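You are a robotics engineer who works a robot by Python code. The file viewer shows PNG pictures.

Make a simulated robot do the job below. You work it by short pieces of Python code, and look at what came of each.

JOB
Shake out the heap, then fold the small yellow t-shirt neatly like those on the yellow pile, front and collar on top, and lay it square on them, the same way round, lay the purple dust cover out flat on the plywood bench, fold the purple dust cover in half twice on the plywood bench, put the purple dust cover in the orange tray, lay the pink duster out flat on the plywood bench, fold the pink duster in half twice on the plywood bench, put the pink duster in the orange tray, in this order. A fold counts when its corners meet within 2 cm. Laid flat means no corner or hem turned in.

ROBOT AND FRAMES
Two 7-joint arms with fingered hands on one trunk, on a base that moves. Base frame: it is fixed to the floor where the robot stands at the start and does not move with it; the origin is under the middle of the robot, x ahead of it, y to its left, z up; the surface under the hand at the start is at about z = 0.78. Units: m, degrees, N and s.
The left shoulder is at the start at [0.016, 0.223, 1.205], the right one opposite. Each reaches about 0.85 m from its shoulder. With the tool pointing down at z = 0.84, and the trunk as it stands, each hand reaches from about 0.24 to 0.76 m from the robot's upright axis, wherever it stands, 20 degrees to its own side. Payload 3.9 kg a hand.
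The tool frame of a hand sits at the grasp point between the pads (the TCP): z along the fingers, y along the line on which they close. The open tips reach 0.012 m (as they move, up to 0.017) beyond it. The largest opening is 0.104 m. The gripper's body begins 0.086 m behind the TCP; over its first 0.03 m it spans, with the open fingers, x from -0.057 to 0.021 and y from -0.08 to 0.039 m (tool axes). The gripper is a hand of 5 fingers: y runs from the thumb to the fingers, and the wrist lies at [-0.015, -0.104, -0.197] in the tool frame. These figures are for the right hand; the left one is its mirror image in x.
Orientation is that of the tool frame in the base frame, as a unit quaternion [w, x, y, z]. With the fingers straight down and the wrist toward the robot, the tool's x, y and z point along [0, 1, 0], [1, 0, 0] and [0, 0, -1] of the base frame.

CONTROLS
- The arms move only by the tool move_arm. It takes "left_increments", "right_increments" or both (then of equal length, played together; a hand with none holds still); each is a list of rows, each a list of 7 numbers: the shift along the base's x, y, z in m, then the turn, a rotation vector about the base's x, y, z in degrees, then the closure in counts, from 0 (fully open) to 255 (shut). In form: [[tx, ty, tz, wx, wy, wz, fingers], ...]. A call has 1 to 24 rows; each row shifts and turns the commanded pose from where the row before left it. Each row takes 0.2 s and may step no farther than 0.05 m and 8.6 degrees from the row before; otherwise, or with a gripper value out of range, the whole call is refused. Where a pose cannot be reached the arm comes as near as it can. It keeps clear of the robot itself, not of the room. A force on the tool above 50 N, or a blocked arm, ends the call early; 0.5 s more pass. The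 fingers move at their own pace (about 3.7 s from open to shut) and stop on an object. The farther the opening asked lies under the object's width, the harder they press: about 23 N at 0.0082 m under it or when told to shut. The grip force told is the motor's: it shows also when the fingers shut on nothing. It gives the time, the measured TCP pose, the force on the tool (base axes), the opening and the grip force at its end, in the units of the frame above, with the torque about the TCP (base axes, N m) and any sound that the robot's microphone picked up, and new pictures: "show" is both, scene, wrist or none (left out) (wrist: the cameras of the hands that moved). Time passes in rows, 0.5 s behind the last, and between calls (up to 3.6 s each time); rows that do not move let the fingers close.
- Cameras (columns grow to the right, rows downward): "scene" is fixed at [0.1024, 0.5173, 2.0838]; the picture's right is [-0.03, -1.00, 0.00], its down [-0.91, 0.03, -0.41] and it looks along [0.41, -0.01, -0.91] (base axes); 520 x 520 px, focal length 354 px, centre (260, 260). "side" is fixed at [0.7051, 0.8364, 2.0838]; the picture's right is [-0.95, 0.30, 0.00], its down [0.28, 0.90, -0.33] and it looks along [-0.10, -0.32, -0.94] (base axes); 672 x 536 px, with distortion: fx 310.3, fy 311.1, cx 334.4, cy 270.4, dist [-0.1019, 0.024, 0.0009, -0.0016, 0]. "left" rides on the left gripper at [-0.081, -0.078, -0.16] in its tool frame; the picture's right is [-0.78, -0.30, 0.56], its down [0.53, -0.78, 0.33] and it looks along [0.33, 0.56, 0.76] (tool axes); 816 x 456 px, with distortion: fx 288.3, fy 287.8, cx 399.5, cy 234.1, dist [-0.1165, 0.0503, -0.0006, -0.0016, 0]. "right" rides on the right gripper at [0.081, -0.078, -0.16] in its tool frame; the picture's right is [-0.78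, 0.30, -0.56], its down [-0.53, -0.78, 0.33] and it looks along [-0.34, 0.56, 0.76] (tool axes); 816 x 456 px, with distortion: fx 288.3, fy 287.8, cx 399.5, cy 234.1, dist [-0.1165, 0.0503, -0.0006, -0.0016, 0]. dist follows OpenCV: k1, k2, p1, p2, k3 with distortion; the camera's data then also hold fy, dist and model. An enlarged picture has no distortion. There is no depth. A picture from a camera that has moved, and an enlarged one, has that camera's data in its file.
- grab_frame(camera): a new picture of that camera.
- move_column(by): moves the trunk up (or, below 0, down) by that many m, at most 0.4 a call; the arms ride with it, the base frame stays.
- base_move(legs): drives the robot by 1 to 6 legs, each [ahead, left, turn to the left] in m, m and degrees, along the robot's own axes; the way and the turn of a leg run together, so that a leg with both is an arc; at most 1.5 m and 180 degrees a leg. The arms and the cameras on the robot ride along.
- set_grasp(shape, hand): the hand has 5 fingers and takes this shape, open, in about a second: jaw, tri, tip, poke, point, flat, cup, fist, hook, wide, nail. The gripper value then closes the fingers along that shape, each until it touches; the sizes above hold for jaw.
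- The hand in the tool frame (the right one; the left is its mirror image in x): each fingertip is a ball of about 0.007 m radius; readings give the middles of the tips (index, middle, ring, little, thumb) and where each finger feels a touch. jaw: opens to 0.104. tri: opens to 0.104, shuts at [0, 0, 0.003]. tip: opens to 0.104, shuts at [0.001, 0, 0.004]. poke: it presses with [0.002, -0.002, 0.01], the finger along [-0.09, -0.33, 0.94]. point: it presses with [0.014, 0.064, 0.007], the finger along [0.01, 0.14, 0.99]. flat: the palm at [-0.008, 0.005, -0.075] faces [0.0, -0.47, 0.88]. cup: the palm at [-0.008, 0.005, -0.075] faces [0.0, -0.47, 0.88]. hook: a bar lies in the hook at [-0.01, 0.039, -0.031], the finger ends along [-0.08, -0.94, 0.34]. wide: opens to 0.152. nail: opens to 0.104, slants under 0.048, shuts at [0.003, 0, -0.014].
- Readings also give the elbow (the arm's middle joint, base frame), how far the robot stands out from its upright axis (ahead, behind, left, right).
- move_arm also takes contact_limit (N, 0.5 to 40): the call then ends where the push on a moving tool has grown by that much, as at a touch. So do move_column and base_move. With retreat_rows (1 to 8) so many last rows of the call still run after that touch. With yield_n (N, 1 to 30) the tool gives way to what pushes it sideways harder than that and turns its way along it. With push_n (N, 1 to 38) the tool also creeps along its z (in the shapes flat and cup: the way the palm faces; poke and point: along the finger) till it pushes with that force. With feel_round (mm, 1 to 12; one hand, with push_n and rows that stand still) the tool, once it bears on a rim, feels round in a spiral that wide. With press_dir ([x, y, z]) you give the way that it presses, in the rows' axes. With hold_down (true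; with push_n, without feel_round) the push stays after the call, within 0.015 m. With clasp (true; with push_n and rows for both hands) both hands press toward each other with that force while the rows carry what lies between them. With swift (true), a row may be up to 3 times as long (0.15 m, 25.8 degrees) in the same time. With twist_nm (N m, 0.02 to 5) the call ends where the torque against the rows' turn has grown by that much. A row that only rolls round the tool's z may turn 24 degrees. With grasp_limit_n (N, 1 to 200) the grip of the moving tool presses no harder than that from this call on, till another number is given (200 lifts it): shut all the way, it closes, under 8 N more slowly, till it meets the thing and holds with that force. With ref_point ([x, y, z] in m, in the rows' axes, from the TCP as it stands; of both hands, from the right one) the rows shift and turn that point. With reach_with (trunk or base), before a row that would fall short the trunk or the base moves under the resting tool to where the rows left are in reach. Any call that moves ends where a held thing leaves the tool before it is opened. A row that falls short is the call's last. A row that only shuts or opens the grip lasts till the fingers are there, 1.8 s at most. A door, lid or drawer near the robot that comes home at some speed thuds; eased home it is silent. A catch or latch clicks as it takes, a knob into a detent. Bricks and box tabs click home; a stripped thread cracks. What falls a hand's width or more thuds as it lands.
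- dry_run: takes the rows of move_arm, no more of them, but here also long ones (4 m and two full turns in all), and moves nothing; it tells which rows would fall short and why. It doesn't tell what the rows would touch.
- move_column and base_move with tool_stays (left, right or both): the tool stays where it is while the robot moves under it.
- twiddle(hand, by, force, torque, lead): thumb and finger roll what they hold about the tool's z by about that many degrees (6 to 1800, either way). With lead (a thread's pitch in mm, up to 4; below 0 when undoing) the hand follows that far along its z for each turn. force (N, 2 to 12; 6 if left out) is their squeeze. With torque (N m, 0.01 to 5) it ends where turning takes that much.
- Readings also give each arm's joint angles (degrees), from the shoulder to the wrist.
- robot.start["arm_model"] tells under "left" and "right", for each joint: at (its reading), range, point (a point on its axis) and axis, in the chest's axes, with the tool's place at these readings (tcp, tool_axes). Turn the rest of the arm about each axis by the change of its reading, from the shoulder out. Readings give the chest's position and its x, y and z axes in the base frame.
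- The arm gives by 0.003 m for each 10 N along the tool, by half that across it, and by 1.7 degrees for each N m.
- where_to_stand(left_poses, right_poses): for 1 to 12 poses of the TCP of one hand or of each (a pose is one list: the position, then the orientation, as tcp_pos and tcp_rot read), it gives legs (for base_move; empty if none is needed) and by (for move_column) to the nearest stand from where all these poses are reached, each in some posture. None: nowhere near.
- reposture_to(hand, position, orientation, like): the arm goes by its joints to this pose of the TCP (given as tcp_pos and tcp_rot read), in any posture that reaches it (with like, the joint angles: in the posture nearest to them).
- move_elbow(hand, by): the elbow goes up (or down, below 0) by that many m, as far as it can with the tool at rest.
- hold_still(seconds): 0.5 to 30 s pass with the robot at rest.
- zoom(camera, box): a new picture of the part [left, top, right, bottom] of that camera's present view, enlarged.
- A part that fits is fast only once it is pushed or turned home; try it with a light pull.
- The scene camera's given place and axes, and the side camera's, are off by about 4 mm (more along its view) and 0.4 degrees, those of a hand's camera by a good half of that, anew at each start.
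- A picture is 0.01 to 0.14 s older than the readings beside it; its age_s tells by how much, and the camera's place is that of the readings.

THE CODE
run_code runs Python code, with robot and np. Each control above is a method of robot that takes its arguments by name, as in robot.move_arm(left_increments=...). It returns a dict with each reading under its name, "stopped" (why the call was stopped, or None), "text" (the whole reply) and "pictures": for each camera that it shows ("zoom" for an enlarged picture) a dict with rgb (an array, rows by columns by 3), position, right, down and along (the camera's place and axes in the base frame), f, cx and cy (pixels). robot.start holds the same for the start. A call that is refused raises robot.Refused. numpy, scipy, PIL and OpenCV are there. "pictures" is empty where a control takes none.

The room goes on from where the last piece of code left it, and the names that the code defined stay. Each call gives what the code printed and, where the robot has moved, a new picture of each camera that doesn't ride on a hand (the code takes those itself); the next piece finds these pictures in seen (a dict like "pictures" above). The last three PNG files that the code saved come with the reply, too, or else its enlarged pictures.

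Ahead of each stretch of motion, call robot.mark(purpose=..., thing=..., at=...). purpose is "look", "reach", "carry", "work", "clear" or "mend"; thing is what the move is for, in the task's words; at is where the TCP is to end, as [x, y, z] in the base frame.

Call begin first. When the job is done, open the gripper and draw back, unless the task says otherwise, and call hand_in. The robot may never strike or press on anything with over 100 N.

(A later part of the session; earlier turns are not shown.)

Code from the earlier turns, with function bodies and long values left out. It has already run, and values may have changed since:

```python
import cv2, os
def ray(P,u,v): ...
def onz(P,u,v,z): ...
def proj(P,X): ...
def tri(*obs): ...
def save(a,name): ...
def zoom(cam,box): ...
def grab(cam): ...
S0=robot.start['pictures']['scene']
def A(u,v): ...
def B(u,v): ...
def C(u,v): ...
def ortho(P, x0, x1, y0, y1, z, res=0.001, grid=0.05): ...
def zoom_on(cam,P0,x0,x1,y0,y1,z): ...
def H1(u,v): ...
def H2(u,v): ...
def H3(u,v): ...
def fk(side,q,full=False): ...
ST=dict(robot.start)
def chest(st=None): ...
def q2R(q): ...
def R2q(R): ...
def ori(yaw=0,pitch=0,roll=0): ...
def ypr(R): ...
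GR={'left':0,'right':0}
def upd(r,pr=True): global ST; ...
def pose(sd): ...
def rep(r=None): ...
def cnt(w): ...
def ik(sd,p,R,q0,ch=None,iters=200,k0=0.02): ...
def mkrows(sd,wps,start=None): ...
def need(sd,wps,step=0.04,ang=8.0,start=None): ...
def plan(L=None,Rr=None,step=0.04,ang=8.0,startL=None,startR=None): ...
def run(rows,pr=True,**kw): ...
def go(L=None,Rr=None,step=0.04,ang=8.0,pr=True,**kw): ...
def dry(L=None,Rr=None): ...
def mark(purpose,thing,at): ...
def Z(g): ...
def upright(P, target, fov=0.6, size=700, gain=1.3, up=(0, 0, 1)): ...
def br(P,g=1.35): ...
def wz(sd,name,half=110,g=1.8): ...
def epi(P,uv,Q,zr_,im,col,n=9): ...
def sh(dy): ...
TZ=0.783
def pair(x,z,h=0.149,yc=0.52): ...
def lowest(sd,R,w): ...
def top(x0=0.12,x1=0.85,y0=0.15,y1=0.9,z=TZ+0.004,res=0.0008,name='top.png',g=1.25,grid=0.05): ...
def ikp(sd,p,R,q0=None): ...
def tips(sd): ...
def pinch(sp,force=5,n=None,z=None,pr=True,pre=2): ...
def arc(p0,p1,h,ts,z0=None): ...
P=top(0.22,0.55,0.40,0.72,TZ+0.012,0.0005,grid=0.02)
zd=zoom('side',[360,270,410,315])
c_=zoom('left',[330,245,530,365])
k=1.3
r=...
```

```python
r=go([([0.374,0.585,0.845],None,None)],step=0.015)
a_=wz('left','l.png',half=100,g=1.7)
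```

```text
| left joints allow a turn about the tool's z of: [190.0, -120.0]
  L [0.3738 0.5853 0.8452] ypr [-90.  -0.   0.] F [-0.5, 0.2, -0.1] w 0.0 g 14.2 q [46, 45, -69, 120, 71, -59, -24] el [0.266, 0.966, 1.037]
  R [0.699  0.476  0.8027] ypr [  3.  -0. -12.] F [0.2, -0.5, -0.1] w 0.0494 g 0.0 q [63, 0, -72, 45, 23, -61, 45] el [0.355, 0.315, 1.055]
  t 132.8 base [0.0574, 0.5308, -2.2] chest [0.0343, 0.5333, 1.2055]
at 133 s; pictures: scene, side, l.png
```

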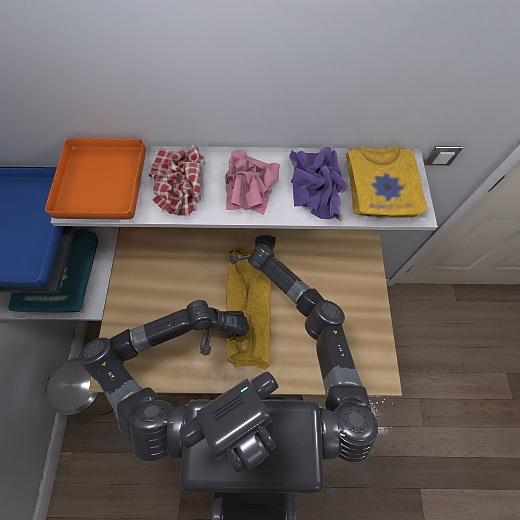

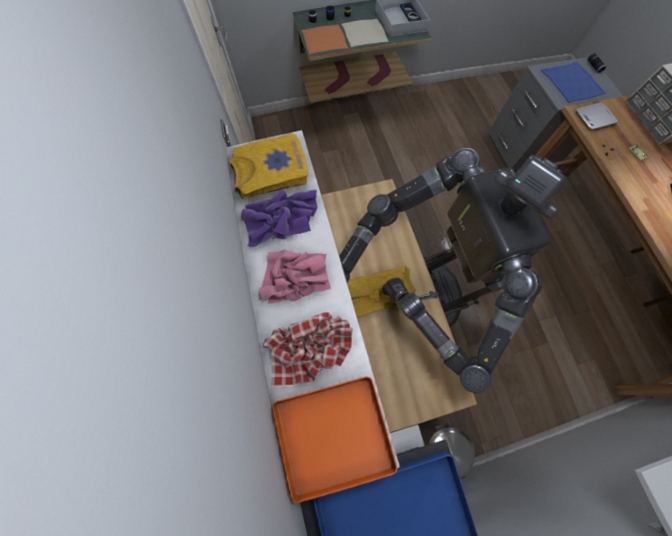

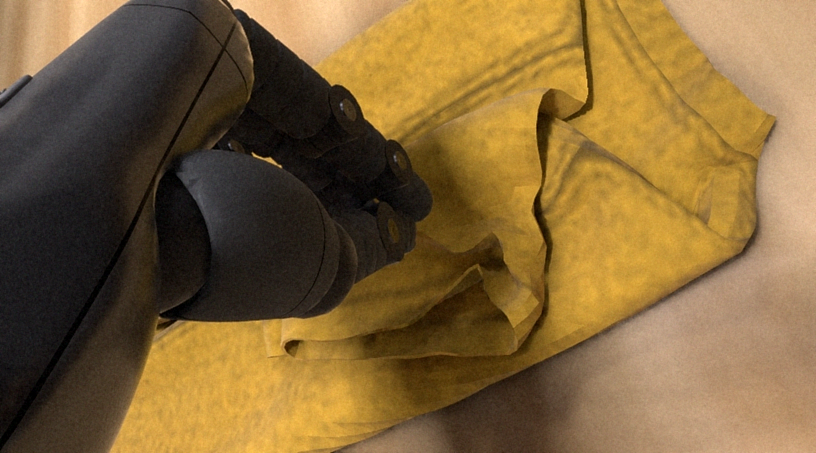

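```python
zd=zoom('side',[360,265,415,315]);save(cv2.resize(br(zd,1.4),None,fx=1.3,fy=1.3),'d.png')
Ps=zoom_on('scene',S0,0.25,0.50,0.44,0.68,TZ+0.01);save(cv2.resize(br(Ps,1.3),None,fx=1.6,fy=1.6),'s.png')
c_=zoom('left',[380,190,560,340]);save(cv2.resize(br(c_,1.7),None,fx=1.3,fy=1.3),'l.png')
```

```text
at 134 s; pictures: d.png, s.png, l.png
```

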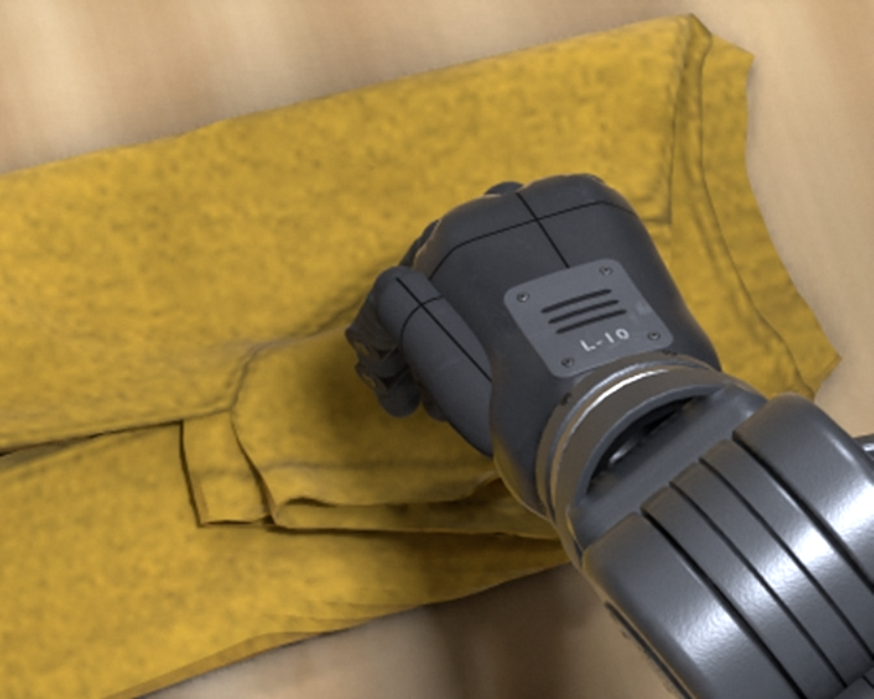

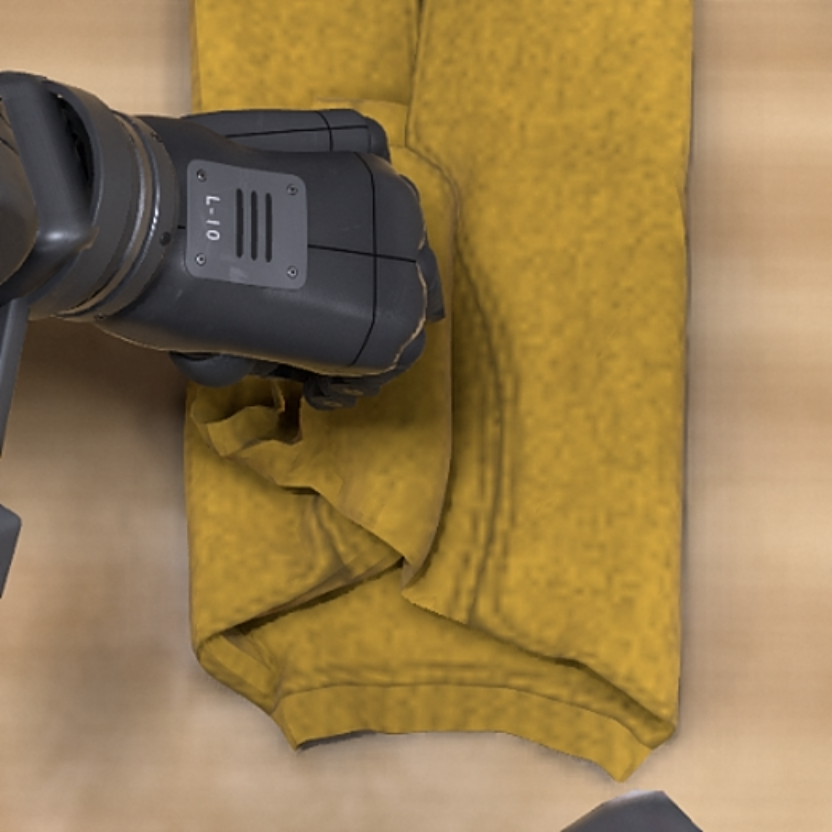

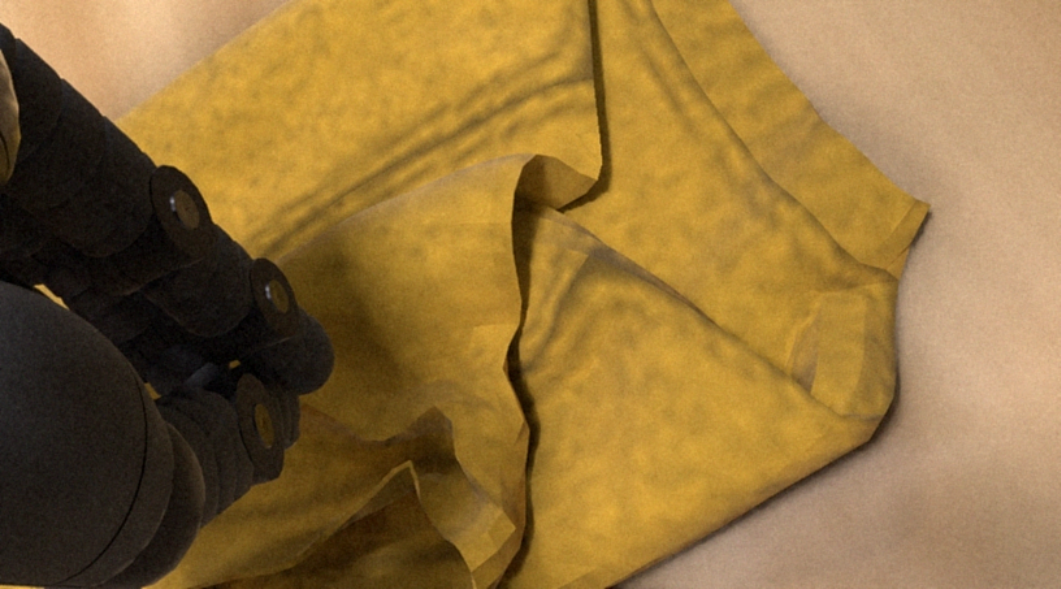

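```python
def Sx(u,v):return (Ps,u/1.6,v/1.6)
def Cx(u,v):return (c_,u/1.3,v/1.3)
print('ridge top',tri(Cx(535,156),Sx(417,570)))
print('ridge foot',tri(Cx(600,178),Sx(403,595)))
print('seam end',tri(Cx(593,80),Sx(470,622)))
print('sleeve edge',tri(Cx(510,345),Sx(315,490)))
print('collar tip',tri(Cx(929,206),Sx(297,750)))
print('cuff dent',tri(Cx(410,462),Sx(275,405)))
print('left shoulder seam',tri(Cx(595,250),Sx(345,590)))
```

```text
ridge top (array([0.3187, 0.5577, 0.8087]), [0.0017, 0.0017])
ridge foot (array([0.3123, 0.5627, 0.7953]), [0.0007, 0.0007])
seam end (array([0.3033, 0.5417, 0.7943]), [0.0006, 0.0006])
sleeve edge (array([0.3423, 0.5896, 0.8095]), [0.0004, 0.0004])
collar tip (array([0.2669, 0.5968, 0.7865]), [0.0006, 0.0006])
cuff dent (array([0.3686, 0.6018, 0.8138]), [0.0005, 0.0005])
left shoulder seam (array([0.3159, 0.5804, 0.8056]), [0.0039, 0.0039])
at 134 s; pictures: none, as the robot has not moved
```

```python
mark('mend','small yellow t-shirt',[0.339,0.555,0.809])
Rq=ori(-90,-8)
r=go([([0.345,0.560,0.845],Rq,cnt(0.034),4),([0.339,0.551,0.835],None,None,2),([0.339,0.551,0.808],None,None,3)])
a_=wz('left','l0.png',half=100,g=1.7)
def closerows(sd,shift=(0,0,0),dw=0.005):
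    g0=GR[sd];w0=0.104*(1-g0/255);n=int(np.ceil(w0/dw));s=np.array(shift,float)/n
    return [[*map(float,s),0,0,0,int(g)] for g in np.linspace(g0,255,n+1)[1:]]+[Z(255)]
if not r['stopped'] and ST['left_width']>0.028:
    r=run({'left_increments':closerows('left',(0,0.006,0),0.004)})
    a_=wz('left','l.png',half=100,g=1.7);print(ST['left_fingertips'])
```

```text
| left joints allow a turn about the tool's z of: [190.0, -120.0]
  L [0.3389 0.5506 0.808 ] ypr [-90.  -8.   0.] F [-0.1, -0.2, 0.6] w 0.0336 g 0.1 q [45, 35, -76, 119, 56, -67, -11] el [0.283, 0.92, 1.007]
  R [0.699  0.4759 0.8028] ypr [  3.  -0. -12.] F [0.3, -0.7, -0.1] w 0.0494 g 0.0 q [63, 0, -72, 45, 23, -61, 45] el [0.355, 0.315, 1.055]
  t 135.8 base [0.0574, 0.5308, -2.2] chest [0.0343, 0.533, 1.2055]
  | left joints allow a turn about the tool's z of: [190.0, -120.0]
  L [0.3393 0.5565 0.8084] ypr [-90.  -8.   0.] F [-0.1, -0.1, 0.3] w 0.0072 g 23.1 q [45, 36, -76, 120, 56, -66, -12] el [0.28, 0.925, 1.009]
  R [0.699  0.476  0.8028] ypr [  3.  -0. -12.] F [0.2, -0.4, 0.1] w 0.0494 g 0.0 q [63, 0, -72, 45, 23, -61, 45] el [0.355, 0.315, 1.055]
  t 139.1 base [0.0574, 0.5308, -2.2] chest [0.0343, 0.533, 1.2055]
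[[-0.0061, 0.0104, 0.0044], [0.0111, 0.0094, 0.0032], [0.0274, 0.0052, 0.0009], [0.0431, 0.0082, -0.0122], [-0.0005, -0.0052, 0.0007]]
at 139 s; pictures: scene, side, l0.png, l.png
```

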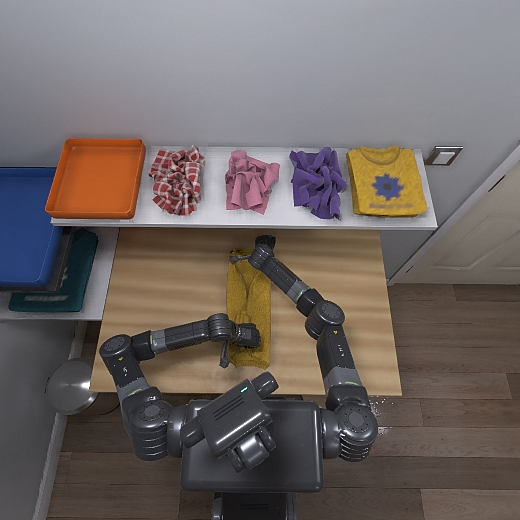

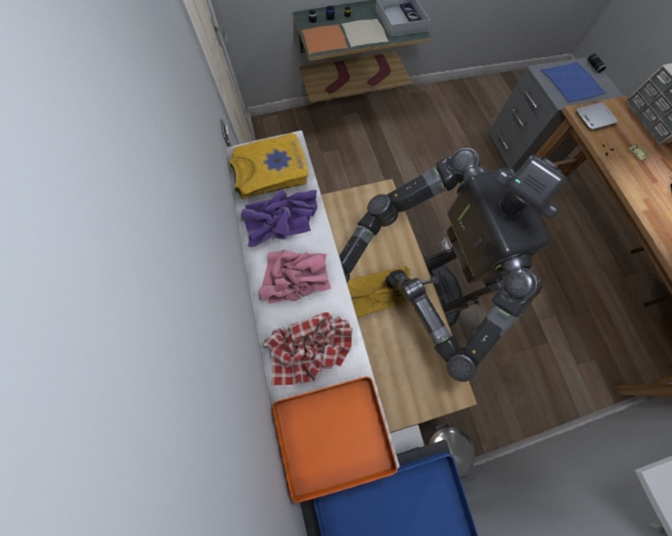

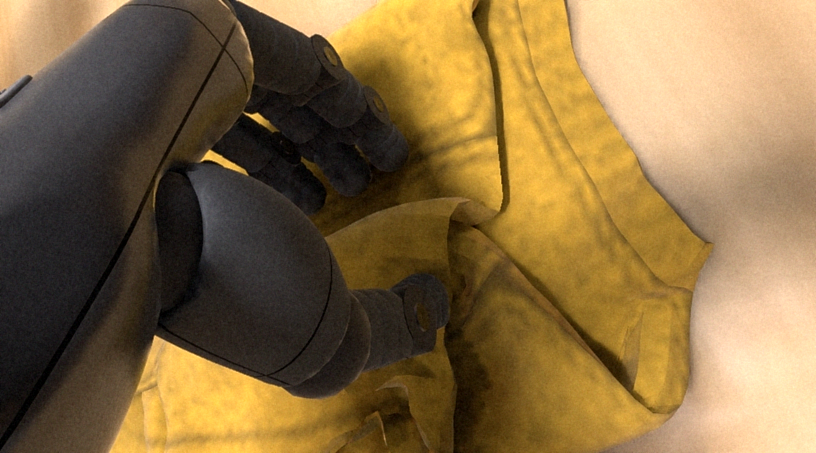

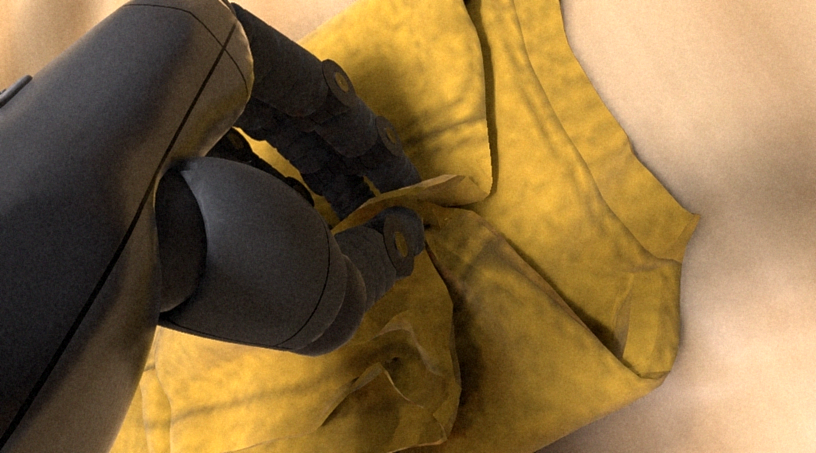

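```python
mark('mend','small yellow t-shirt',[0.337,0.465,0.845])
r=go([([0.338,0.538,0.838],ori(-88,-6),None),([0.337,0.50,0.853],ori(-86,-3),None),([0.337,0.462,0.842],ori(-84,0),None)],step=0.014)
a_=wz('left','l.png',half=160,g=1.5)
P=top(0.22,0.75,0.36,0.72,TZ+0.008,0.0006,grid=0.02)
zd=zoom('side',[345,245,425,325]);save(br(zd,1.4),'d.png')
```

```text
| left joints allow a turn about the tool's z of: [80.0, -90.0]
  L [0.3367 0.4621 0.8417] ypr [-84.   0.   0.] F [-0.2, 0.3, 0.1] w 0.0041 g 22.7 q [44, 24, -74, 118, 48, -66, 2] el [0.299, 0.863, 0.986]
  R [0.6989 0.4757 0.8028] ypr [  3.  -0. -12.] F [0.2, -0.6, 0.0] w 0.0494 g 0.1 q [63, 0, -72, 45, 23, -61, 45] el [0.355, 0.315, 1.055]
  t 141.5 base [0.0574, 0.5308, -2.2] chest [0.0343, 0.5326, 1.2055]
at 142 s; pictures: scene, side, l.png, top.png, d.png
```

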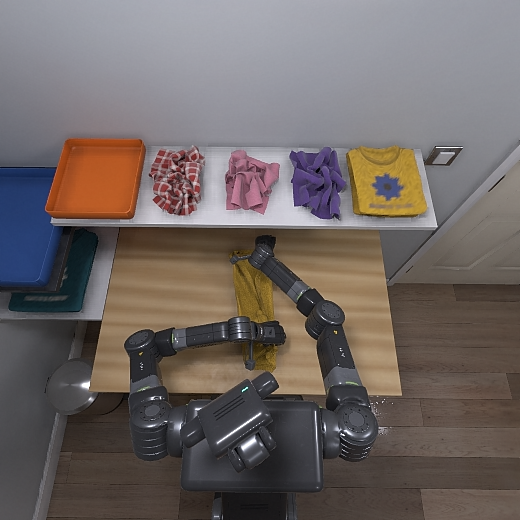

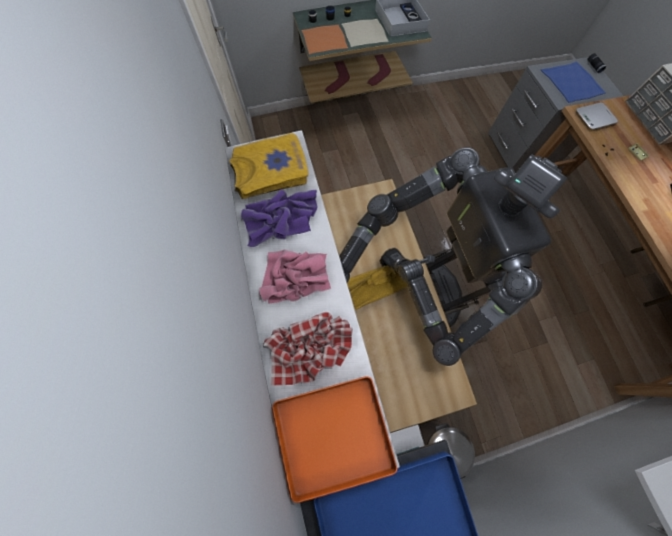

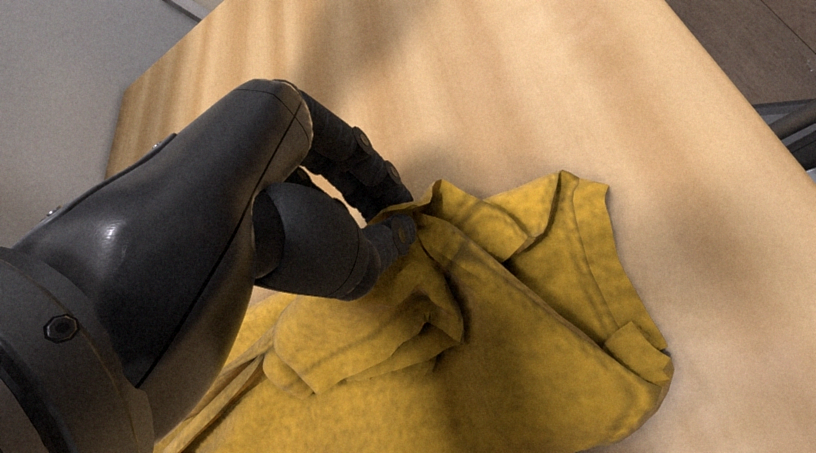

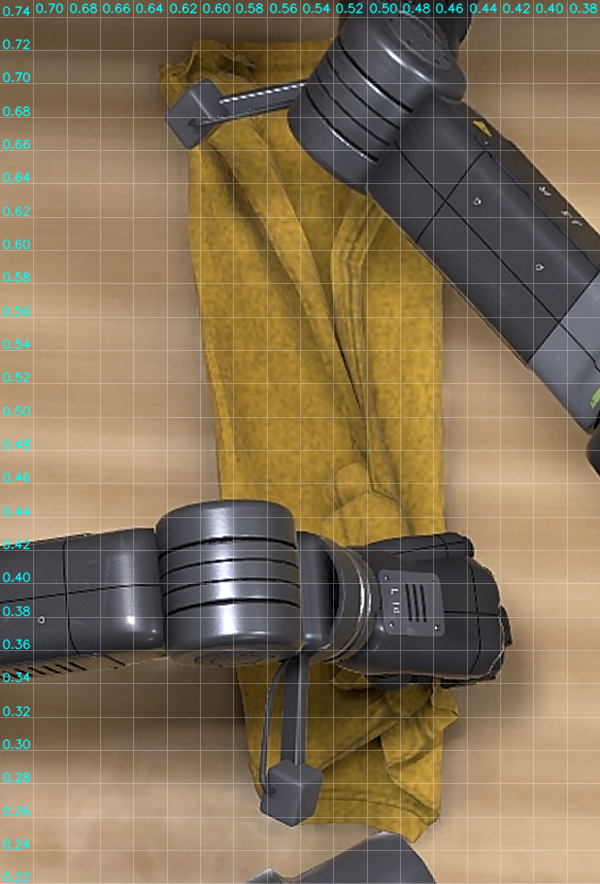

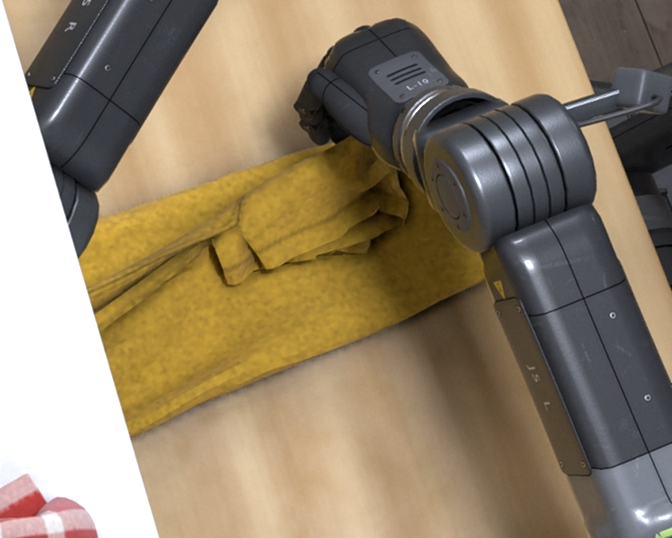

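```python
mark('mend','small yellow t-shirt',[0.34,0.52,0.82])
r=go([([0.338,0.50,0.84],ori(-86,-3),None),([0.339,0.53,0.822],ori(-86,-4),None),(None,None,cnt(0.04),2)],step=0.018)
if ST['left_width']>0.03:
    mark('mend','small yellow t-shirt',[0.68,0.66,0.87])
    Lw=[([0.345,0.535,0.875],None,None),([0.50,0.62,0.90],ori(-50,5,-5),None),([0.66,0.67,0.88],ori(-20,10,-10),None)]
    Rw=[([0.70,0.472,0.825],ori(3,0,-8),None),([0.69,0.44,0.86],ori(10,5,0),None),([0.67,0.40,0.88],ori(18,10,10),None)]
    r=go(Lw,Rw,step=0.045)
    P=top(0.22,0.78,0.33,0.75,TZ+0.008,0.0006,grid=0.02)
    a_=zoom('left',[400,170,680,420]);b_=zoom('right',[130,170,410,420]);save(br(a_,1.7),'l.png');save(br(b_,1.6),'r.png')
```

```text
| left joints allow a turn about the tool's z of: [120.0, -110.0]
  L [0.3394 0.5295 0.8217] ypr [-86.  -4.  -0.] F [-0.1, 0.2, 0.6] w 0.041 g 0.1 q [44, 34, -74, 121, 54, -64, -6] el [0.281, 0.916, 1.002]
  R [0.699  0.476  0.8028] ypr [  3.  -0. -12.] F [0.5, -0.5, 0.0] w 0.0494 g 0.2 q [63, 0, -72, 45, 23, -61, 45] el [0.355, 0.315, 1.055]
  t 144.0 base [0.0574, 0.5308, -2.2] chest [0.0342, 0.533, 1.2055]
  | left joints allow a turn about the tool's z of: [90.0, -140.0]
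  | right joints allow a turn about the tool's z of: [120.0, -70.0]
  L [0.6603 0.6699 0.8806] ypr [-20.  10. -10.] F [-0.6, -0.4, 0.2] w 0.041 g 0.0 q [49, 37, -51, 85, 51, -48, 21] el [0.296, 0.93, 1.033]
  R [0.6701 0.3995 0.8803] ypr [18. 10. 10.] F [0.1, 0.3, 0.1] w 0.0494 g 0.0 q [57, 31, -61, 79, 51, -45, 25] el [0.301, 0.143, 1.05]
  t 146.7 base [0.0574, 0.5308, -2.2] chest [0.035, 0.532, 1.2058]
at 147 s; pictures: scene, side, top.png, l.png, r.png
```

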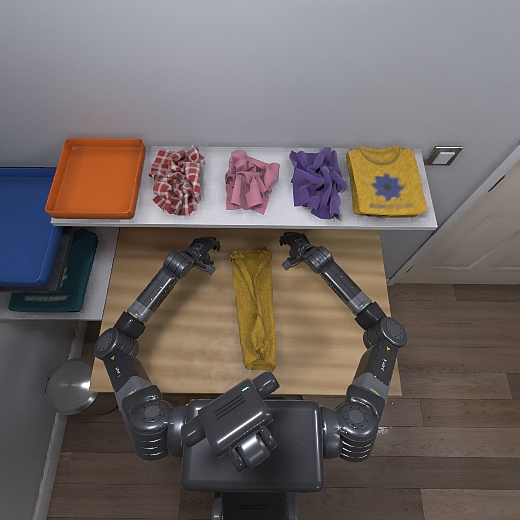

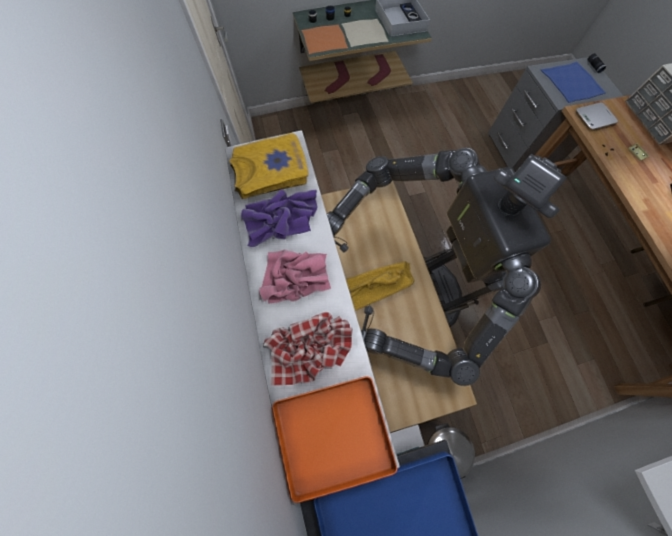

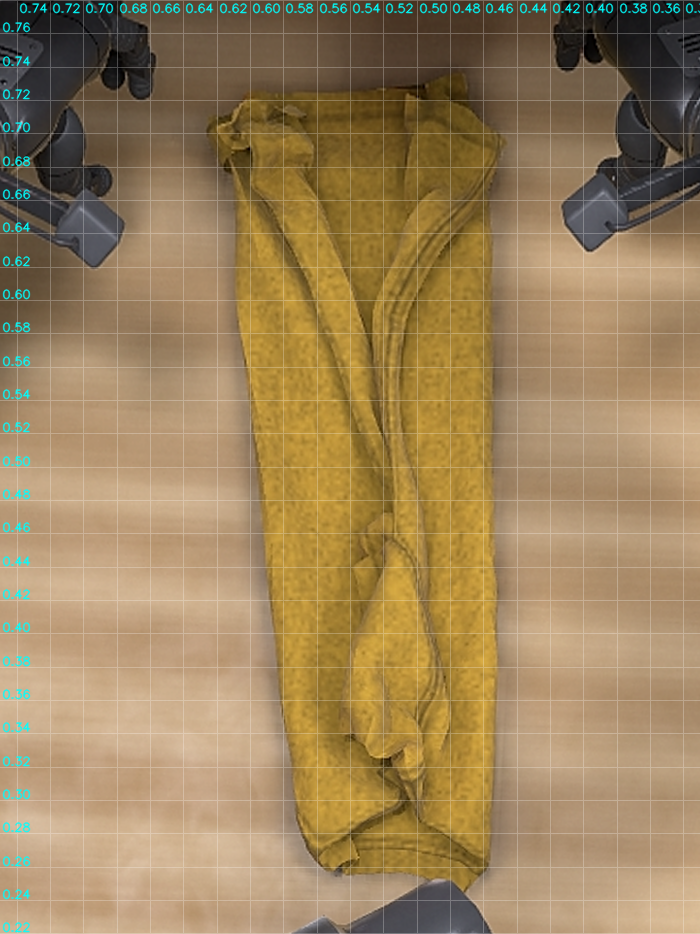

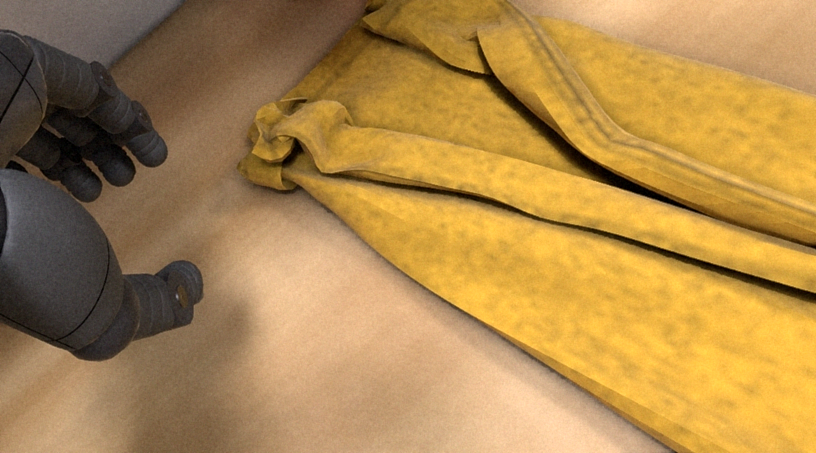

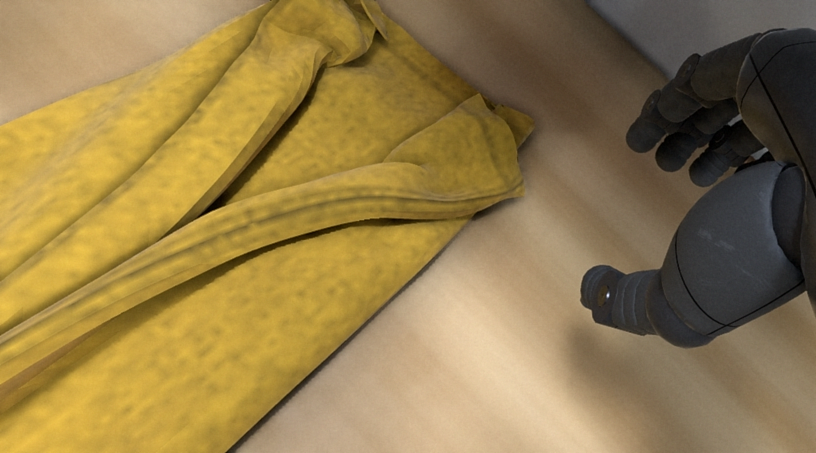

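```python
a_=zoom('left',[460,200,560,290]);b_=zoom('right',[260,200,360,300])
Ps=zoom_on('scene',S0,0.62,0.75,0.42,0.66,TZ+0.01)
save(cv2.resize(br(a_,1.8),None,fx=1.3,fy=1.3),'l.png');save(cv2.resize(br(b_,1.7),None,fx=1.3,fy=1.3),'r.png');save(cv2.resize(br(Ps,1.6),None,fx=2,fy=2),'s.png')
```

```text
at 147 s; pictures: l.png, r.png, s.png
```

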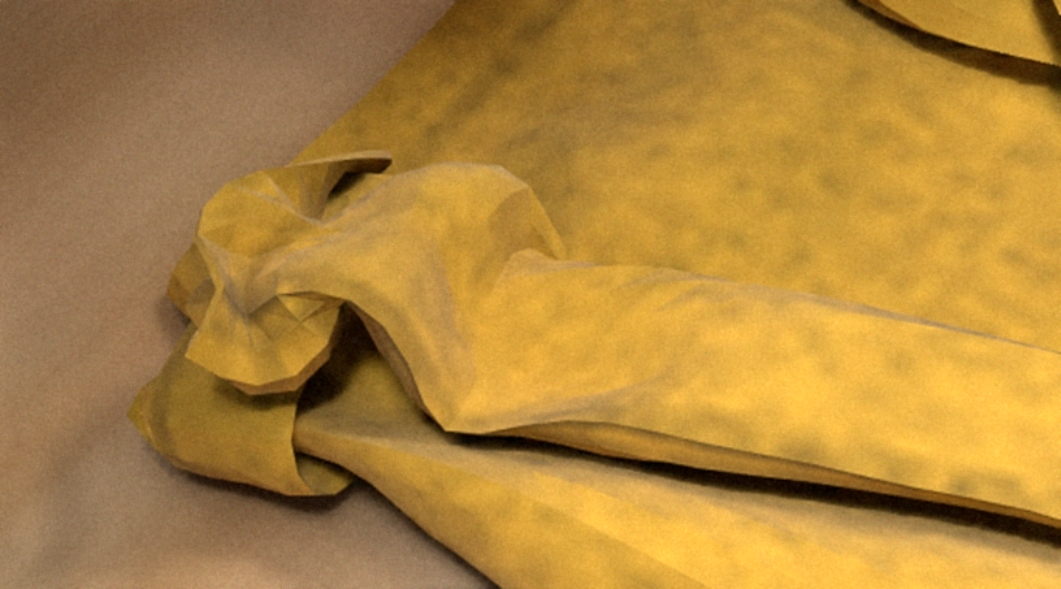

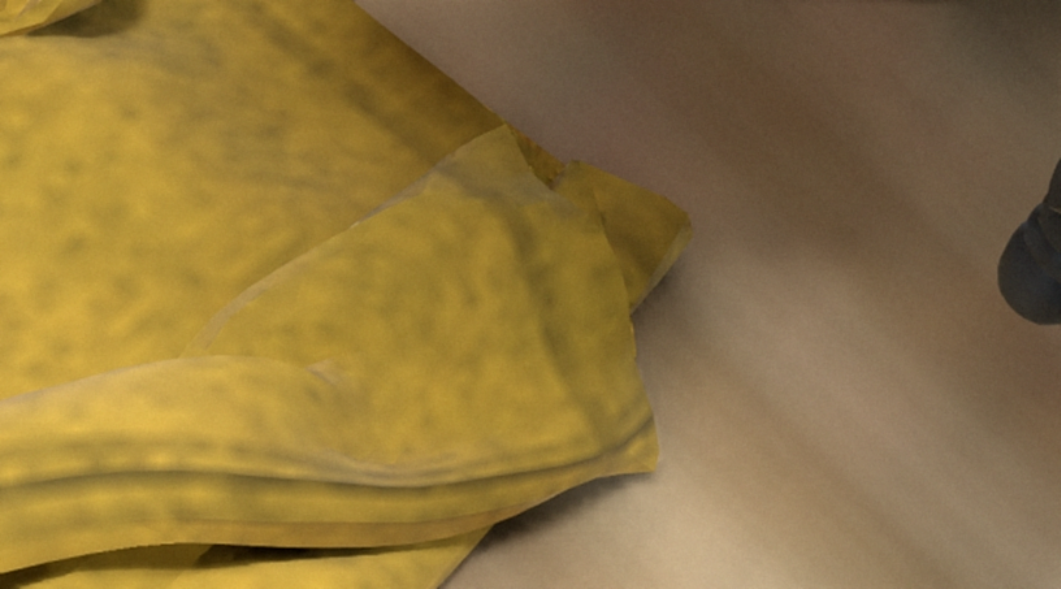

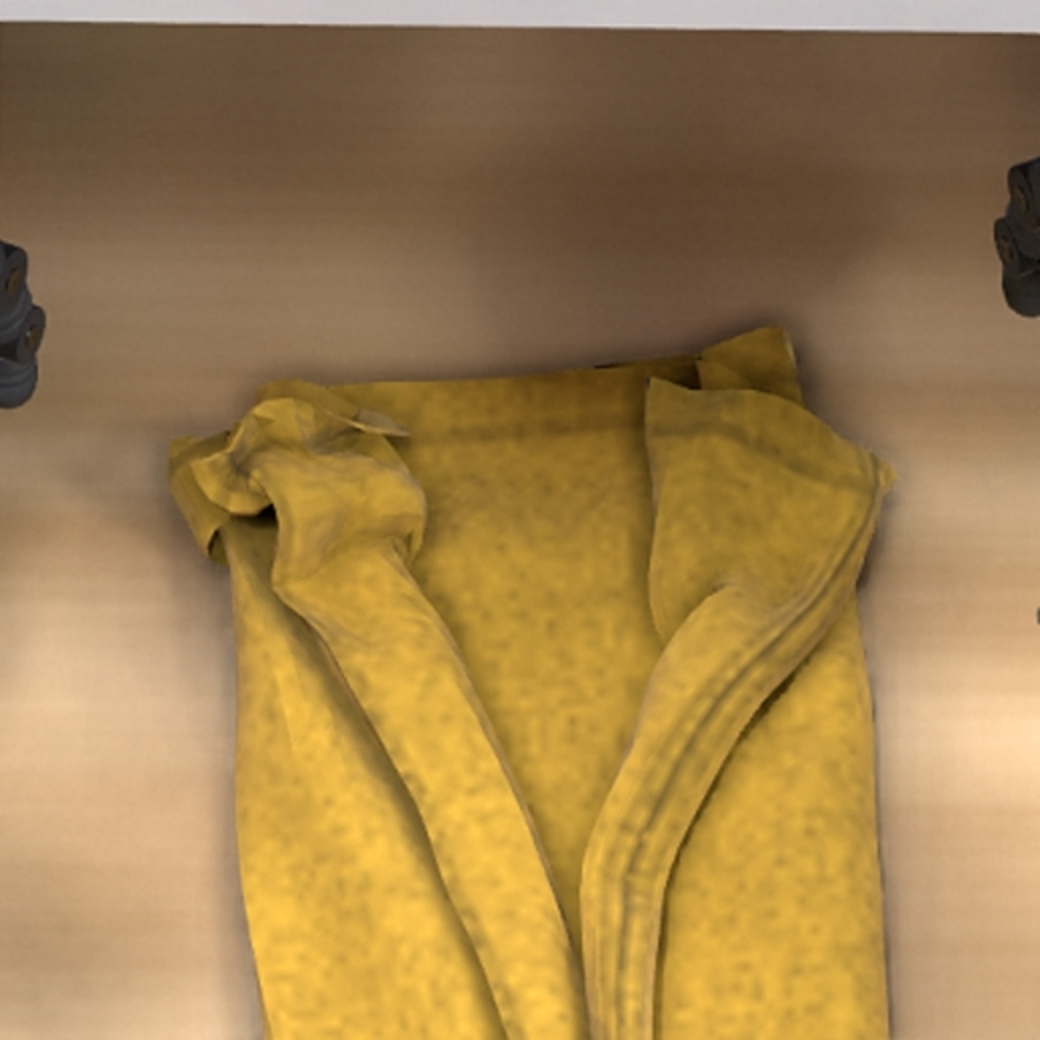

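```python
def Sx(u,v):return (Ps,u/2,v/2)
def Ax(u,v):return (a_,u/1.3,v/1.3)
def Bx(u,v):return (b_,u/1.3,v/1.3)
print('R tip',tri(Bx(657,470),Sx(895,482)))
print('R inner hem',tri(Bx(505,125),Sx(650,378)))
print('R crinkle',tri(Bx(315,370),Sx(722,588)))
print('R lower corner',tri(Bx(690,220),Sx(785,332)))
print('L nub',tri(Ax(188,357),Sx(192,462)))
print('L nub2',tri(Ax(245,392),Sx(232,513)))
print('L kink',tri(Ax(445,430),Sx(275,588)))
print('L top',tri(Ax(215,195),Sx(262,403)))
print('L arch',tri(Ax(345,300),Sx(272,497)))
print('L lower',tri(Ax(128,415),Sx(170,438)))
print('L inner',tri(Ax(510,258),Sx(392,545)),tri(Ax(390,158),Sx(408,432)))
```

```text
R tip (array([0.7   , 0.4444, 0.7775]), [0.0013, 0.0013])
R inner hem (array([0.7224, 0.5053, 0.7933]), [0.0005, 0.0005])
R crinkle (array([0.6651, 0.4896, 0.7939]), [0.0008, 0.0008])
R lower corner (array([0.7344, 0.4711, 0.7925]), [0.0006, 0.0006])
L nub (array([0.6928, 0.6177, 0.8153]), [0.0005, 0.0005])
L nub2 (array([0.691 , 0.6112, 0.7955]), [0.0038, 0.0038])
L kink (array([0.6669, 0.5987, 0.7961]), [0.0002, 0.0002])
L top (array([0.7015, 0.5996, 0.8281]), [0.0, 0.0])
L arch (array([0.6813, 0.5978, 0.8171]), [0.0003, 0.0003])
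L lower (array([0.7145, 0.6258, 0.783 ]), [0.0004, 0.0004])
L inner (array([0.6801, 0.5705, 0.7929]), [0.0013, 0.0013]) (array([0.7112, 0.5661, 0.7895]), [0.0004, 0.0004])
at 147 s; pictures: none, as the robot has not moved
```

```python
mark('mend','small yellow t-shirt',[0.689,0.451,0.795])
Lw=[([0.695,0.606,0.85],ori(-12,0,-5),cnt(0.042)),([0.695,0.604,0.815],None,None)]
Rw=[([0.689,0.451,0.83],ori(55,0,0),cnt(0.027)),([0.689,0.451,0.803],None,None)]
dry(Lw,Rw)
r=go(Lw,Rw,step=0.025)
a_=wz('left','l0.png',half=90,g=1.8);b_=wz('right','r0.png',half=90,g=1.7)
```

```text
every row is in reach
  | left joints allow a turn about the tool's z of: [60.0, -70.0]
  | right joints allow a turn about the tool's z of: [110.0, 0.0]
  L [0.6945 0.604  0.8146] ypr [-12.   0.  -5.] F [-0.4, -0.2, 0.4] w 0.0422 g 0.0 q [54, 17, -56, 63, 36, -55, 31] el [0.344, 0.825, 1.024]
  R [0.6896 0.4513 0.8022] ypr [55. -0.  0.] F [-0.1, -0.3, 0.1] w 0.0259 g 0.0 q [64, 8, -63, 34, 83, -52, -46] el [0.358, 0.27, 1.066]
  t 149.0 base [0.0574, 0.5308, -2.2] chest [0.0353, 0.5323, 1.2058]
at 149 s; pictures: scene, side, l0.png, r0.png
```

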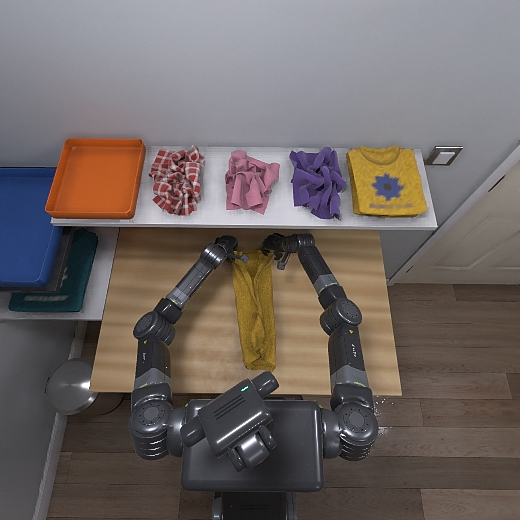

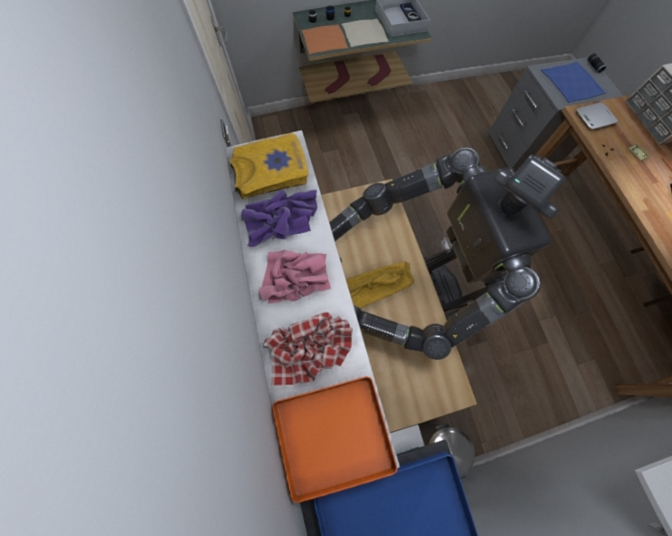

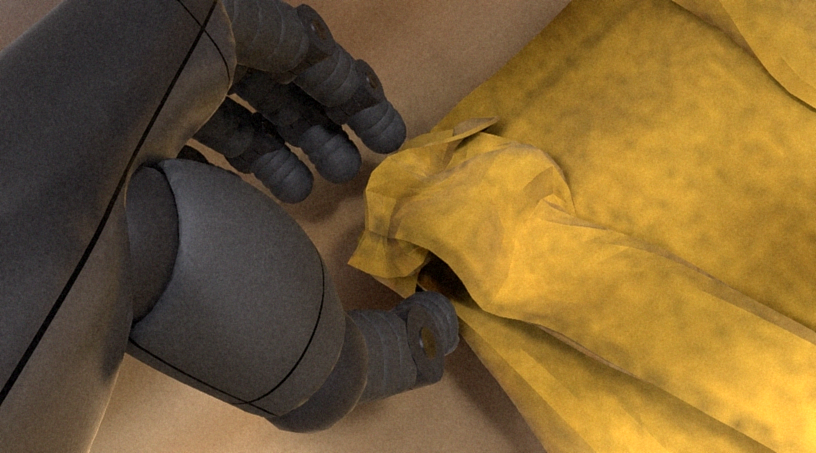

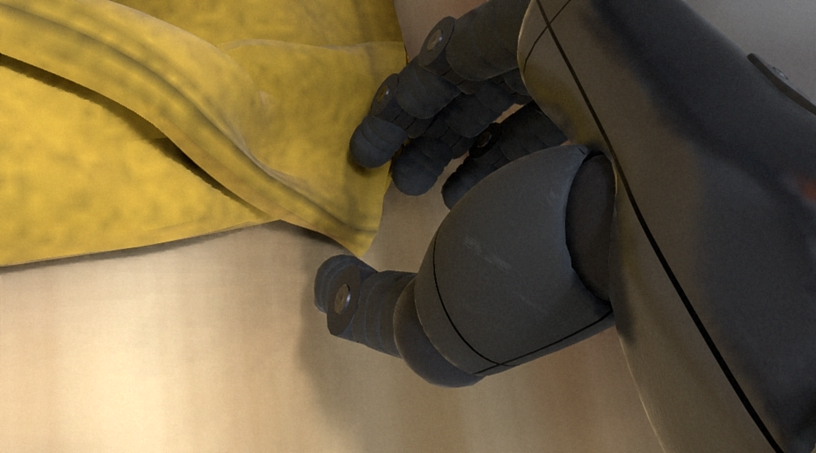

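```python
g0=GR['right']
r=run({'right_increments':[[-0.003,0.002,-0.004,0,0,0,g0],Z(g0)]+closerows('right',(0,0,0),0.004)},push_n=3)
if not r['stopped']:
    r=run({'left_increments':closerows('left',(0,-0.002,0),0.005)})
    if not r['stopped']:
        r=go([([0.69,0.63,0.86],ori(-10,5,-12),None)],[([0.685,0.425,0.86],ori(40,5,5),None)],step=0.015)
a_=wz('left','l0.png',half=140,g=1.7);b_=wz('right','r0.png',half=140,g=1.6)
P=top(0.22,0.78,0.33,0.75,TZ+0.008,0.0007,grid=0.05)
```

```text
| right joints allow a turn about the tool's z of: [110.0, 0.0]
  L [0.6945 0.6048 0.8152] ypr [-12.   0.  -5.] F [-0.4, -0.1, 0.1] w 0.0422 g 0.0 q [54, 17, -56, 63, 36, -55, 31] el [0.344, 0.826, 1.024]
  R [0.6866 0.4531 0.7952] ypr [55.  0.  0.] F [0.5, -0.9, 3.5] w 0.0043 g 23.3 q [63, 8, -63, 34, 83, -51, -46] el [0.356, 0.27, 1.062]
  t 152.8 base [0.0574, 0.5308, -2.2] chest [0.035, 0.5323, 1.2058]
  | left joints allow a turn about the tool's z of: [60.0, -70.0]
  L [0.6944 0.6033 0.8153] ypr [-12.   0.  -5.] F [-0.6, 0.0, 0.0] w 0.0038 g 22.4 q [54, 17, -56, 63, 36, -55, 31] el [0.345, 0.825, 1.024]
  R [0.6869 0.4532 0.7955] ypr [55.  0.  0.] F [1.1, -0.8, 3.6] w 0.0017 g 23.1 q [63, 8, -63, 34, 83, -51, -46] el [0.356, 0.27, 1.062]
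  t 156.1 base [0.0574, 0.5308, -2.2] chest [0.035, 0.5323, 1.2058]
  | left joints allow a turn about the tool's z of: [70.0, -100.0]
  | right joints allow a turn about the tool's z of: [120.0, -30.0]
  L [0.6901 0.6291 0.8593] ypr [-10.   5. -12.] F [-0.3, 0.1, -0.1] w 0.0 g 23.1 q [52, 26, -52, 74, 41, -53, 33] el [0.328, 0.873, 1.026]
  R [0.6843 0.4251 0.8589] ypr [40.  5.  5.] F [0.3, -0.1, -0.4] w 0.0017 g 22.9 q [62, 22, -62, 59, 74, -49, -16] el [0.336, 0.193, 1.063]
  t 157.6 base [0.0574, 0.5308, -2.2] chest [0.035, 0.5322, 1.2062]
at 158 s; pictures: scene, side, l0.png, r0.png, top.png
```

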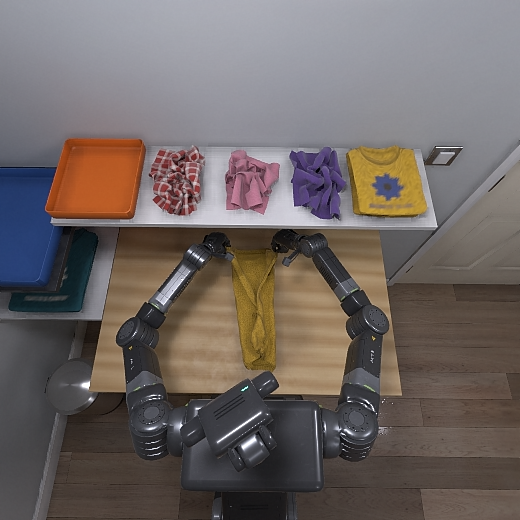

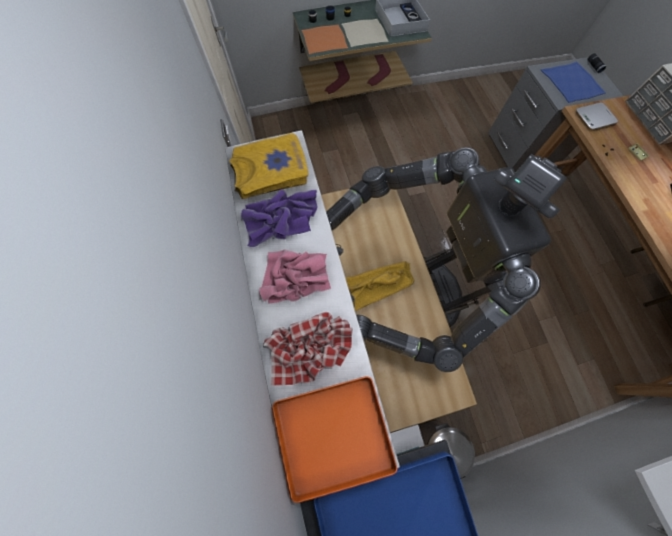

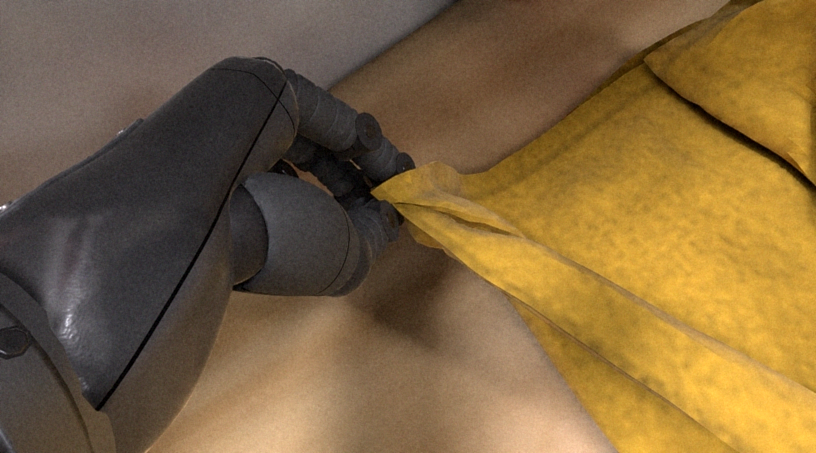

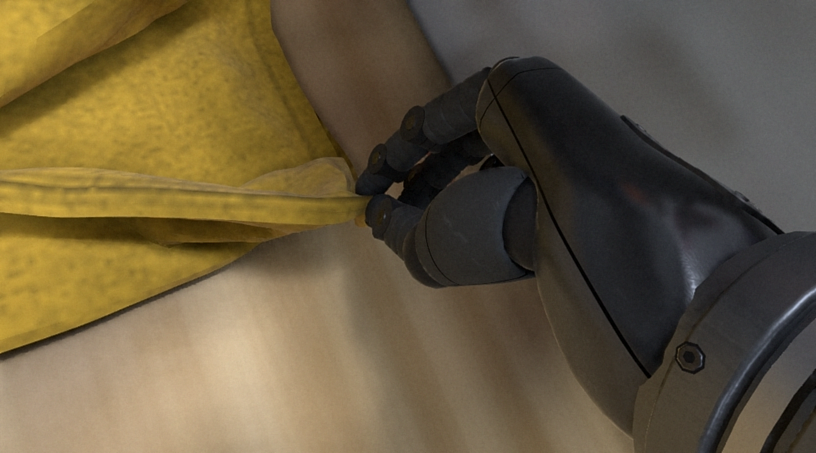

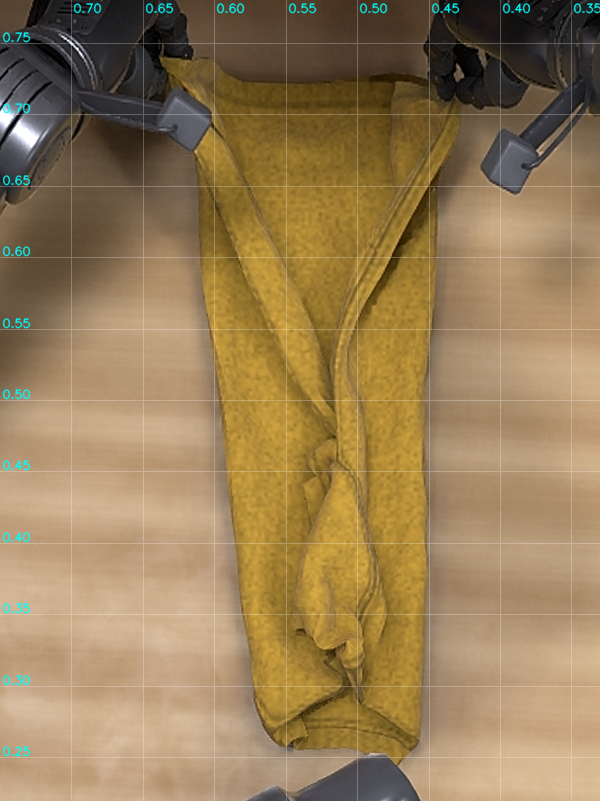

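```python
mark('mend','small yellow t-shirt',[0.37,0.38,1.33])
Lw=[];Rw=[]
for x,z,h,ol,or_ in((0.63,0.92,0.135,ori(-10,15,-22),ori(28,15,18)),(0.53,1.04,0.148,ori(-10,25,-35),ori(18,25,32))):
    a_,b_=pair(x,z,h,0.535);Lw.append((a_,ol,None));Rw.append((b_,or_,None))
dry(Lw,Rw)
r=go(Lw,Rw,step=0.035)
if not r['stopped']:
    r=upd(robot.base_move(legs=[[-0.16,0,0]]),False)
    a_,b_=pair(0.37,1.33,0.150,0.535)
    r=go([(a_,ori(-10,40,-42),None)],[(b_,ori(12,40,40),None)],step=0.04)
zs=zoom('scene',[170,230,350,410]);save(cv2.resize(br(zs,1.2),None,fx=1.5,fy=1.5),'s.png')
zd=zoom('side',[350,170,480,320]);save(br(zd,1.5),'d.png')
```

```text
every row is in reach
  | left joints allow a turn about the tool's z of: [10.0, -130.0]
  | right joints allow a turn about the tool's z of: [140.0, 0.0]
  L [0.536  0.6774 1.0405] ypr [-10.  25. -35.] F [-0.7, -0.1, -0.4] w 0.0 g 22.8 q [29, 61, -30, 124, 56, -36, 47] el [0.186, 1.031, 1.0661]
  R [0.5229 0.3814 1.0402] ypr [18. 25. 32.] F [0.1, -0.2, -0.5] w 0.0012 g 22.9 q [43, 60, -43, 119, 71, -33, 31] el [0.179, 0.025, 1.085]
  t 160.1 base [0.0574, 0.5308, -2.2] chest [0.0336, 0.5321, 1.2054]
  | left joints allow a turn about the tool's z of: [190.0, -170.0]
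  | right joints allow a turn about the tool's z of: [150.0, -190.0]
  L [0.3781 0.6859 1.3292] ypr [-10.  40. -42.] F [-0.8, 0.0, -0.8] w 0.0 g 22.5 q [67, 55, -23, 116, 79, -53, 44] el [0.114, 1.017, 1.142]
  R [0.3655 0.386  1.3292] ypr [12. 40. 40.] F [0.2, 0.2, -1.1] w 0.0012 g 23.2 q [73, 54, -32, 114, 82, -50, 42] el [0.089, 0.047, 1.159]
  t 164.3 base [-0.1036, 0.5371, -2.3] chest [-0.1271, 0.5382, 1.205]
at 165 s; pictures: scene, side, s.png, d.png
```

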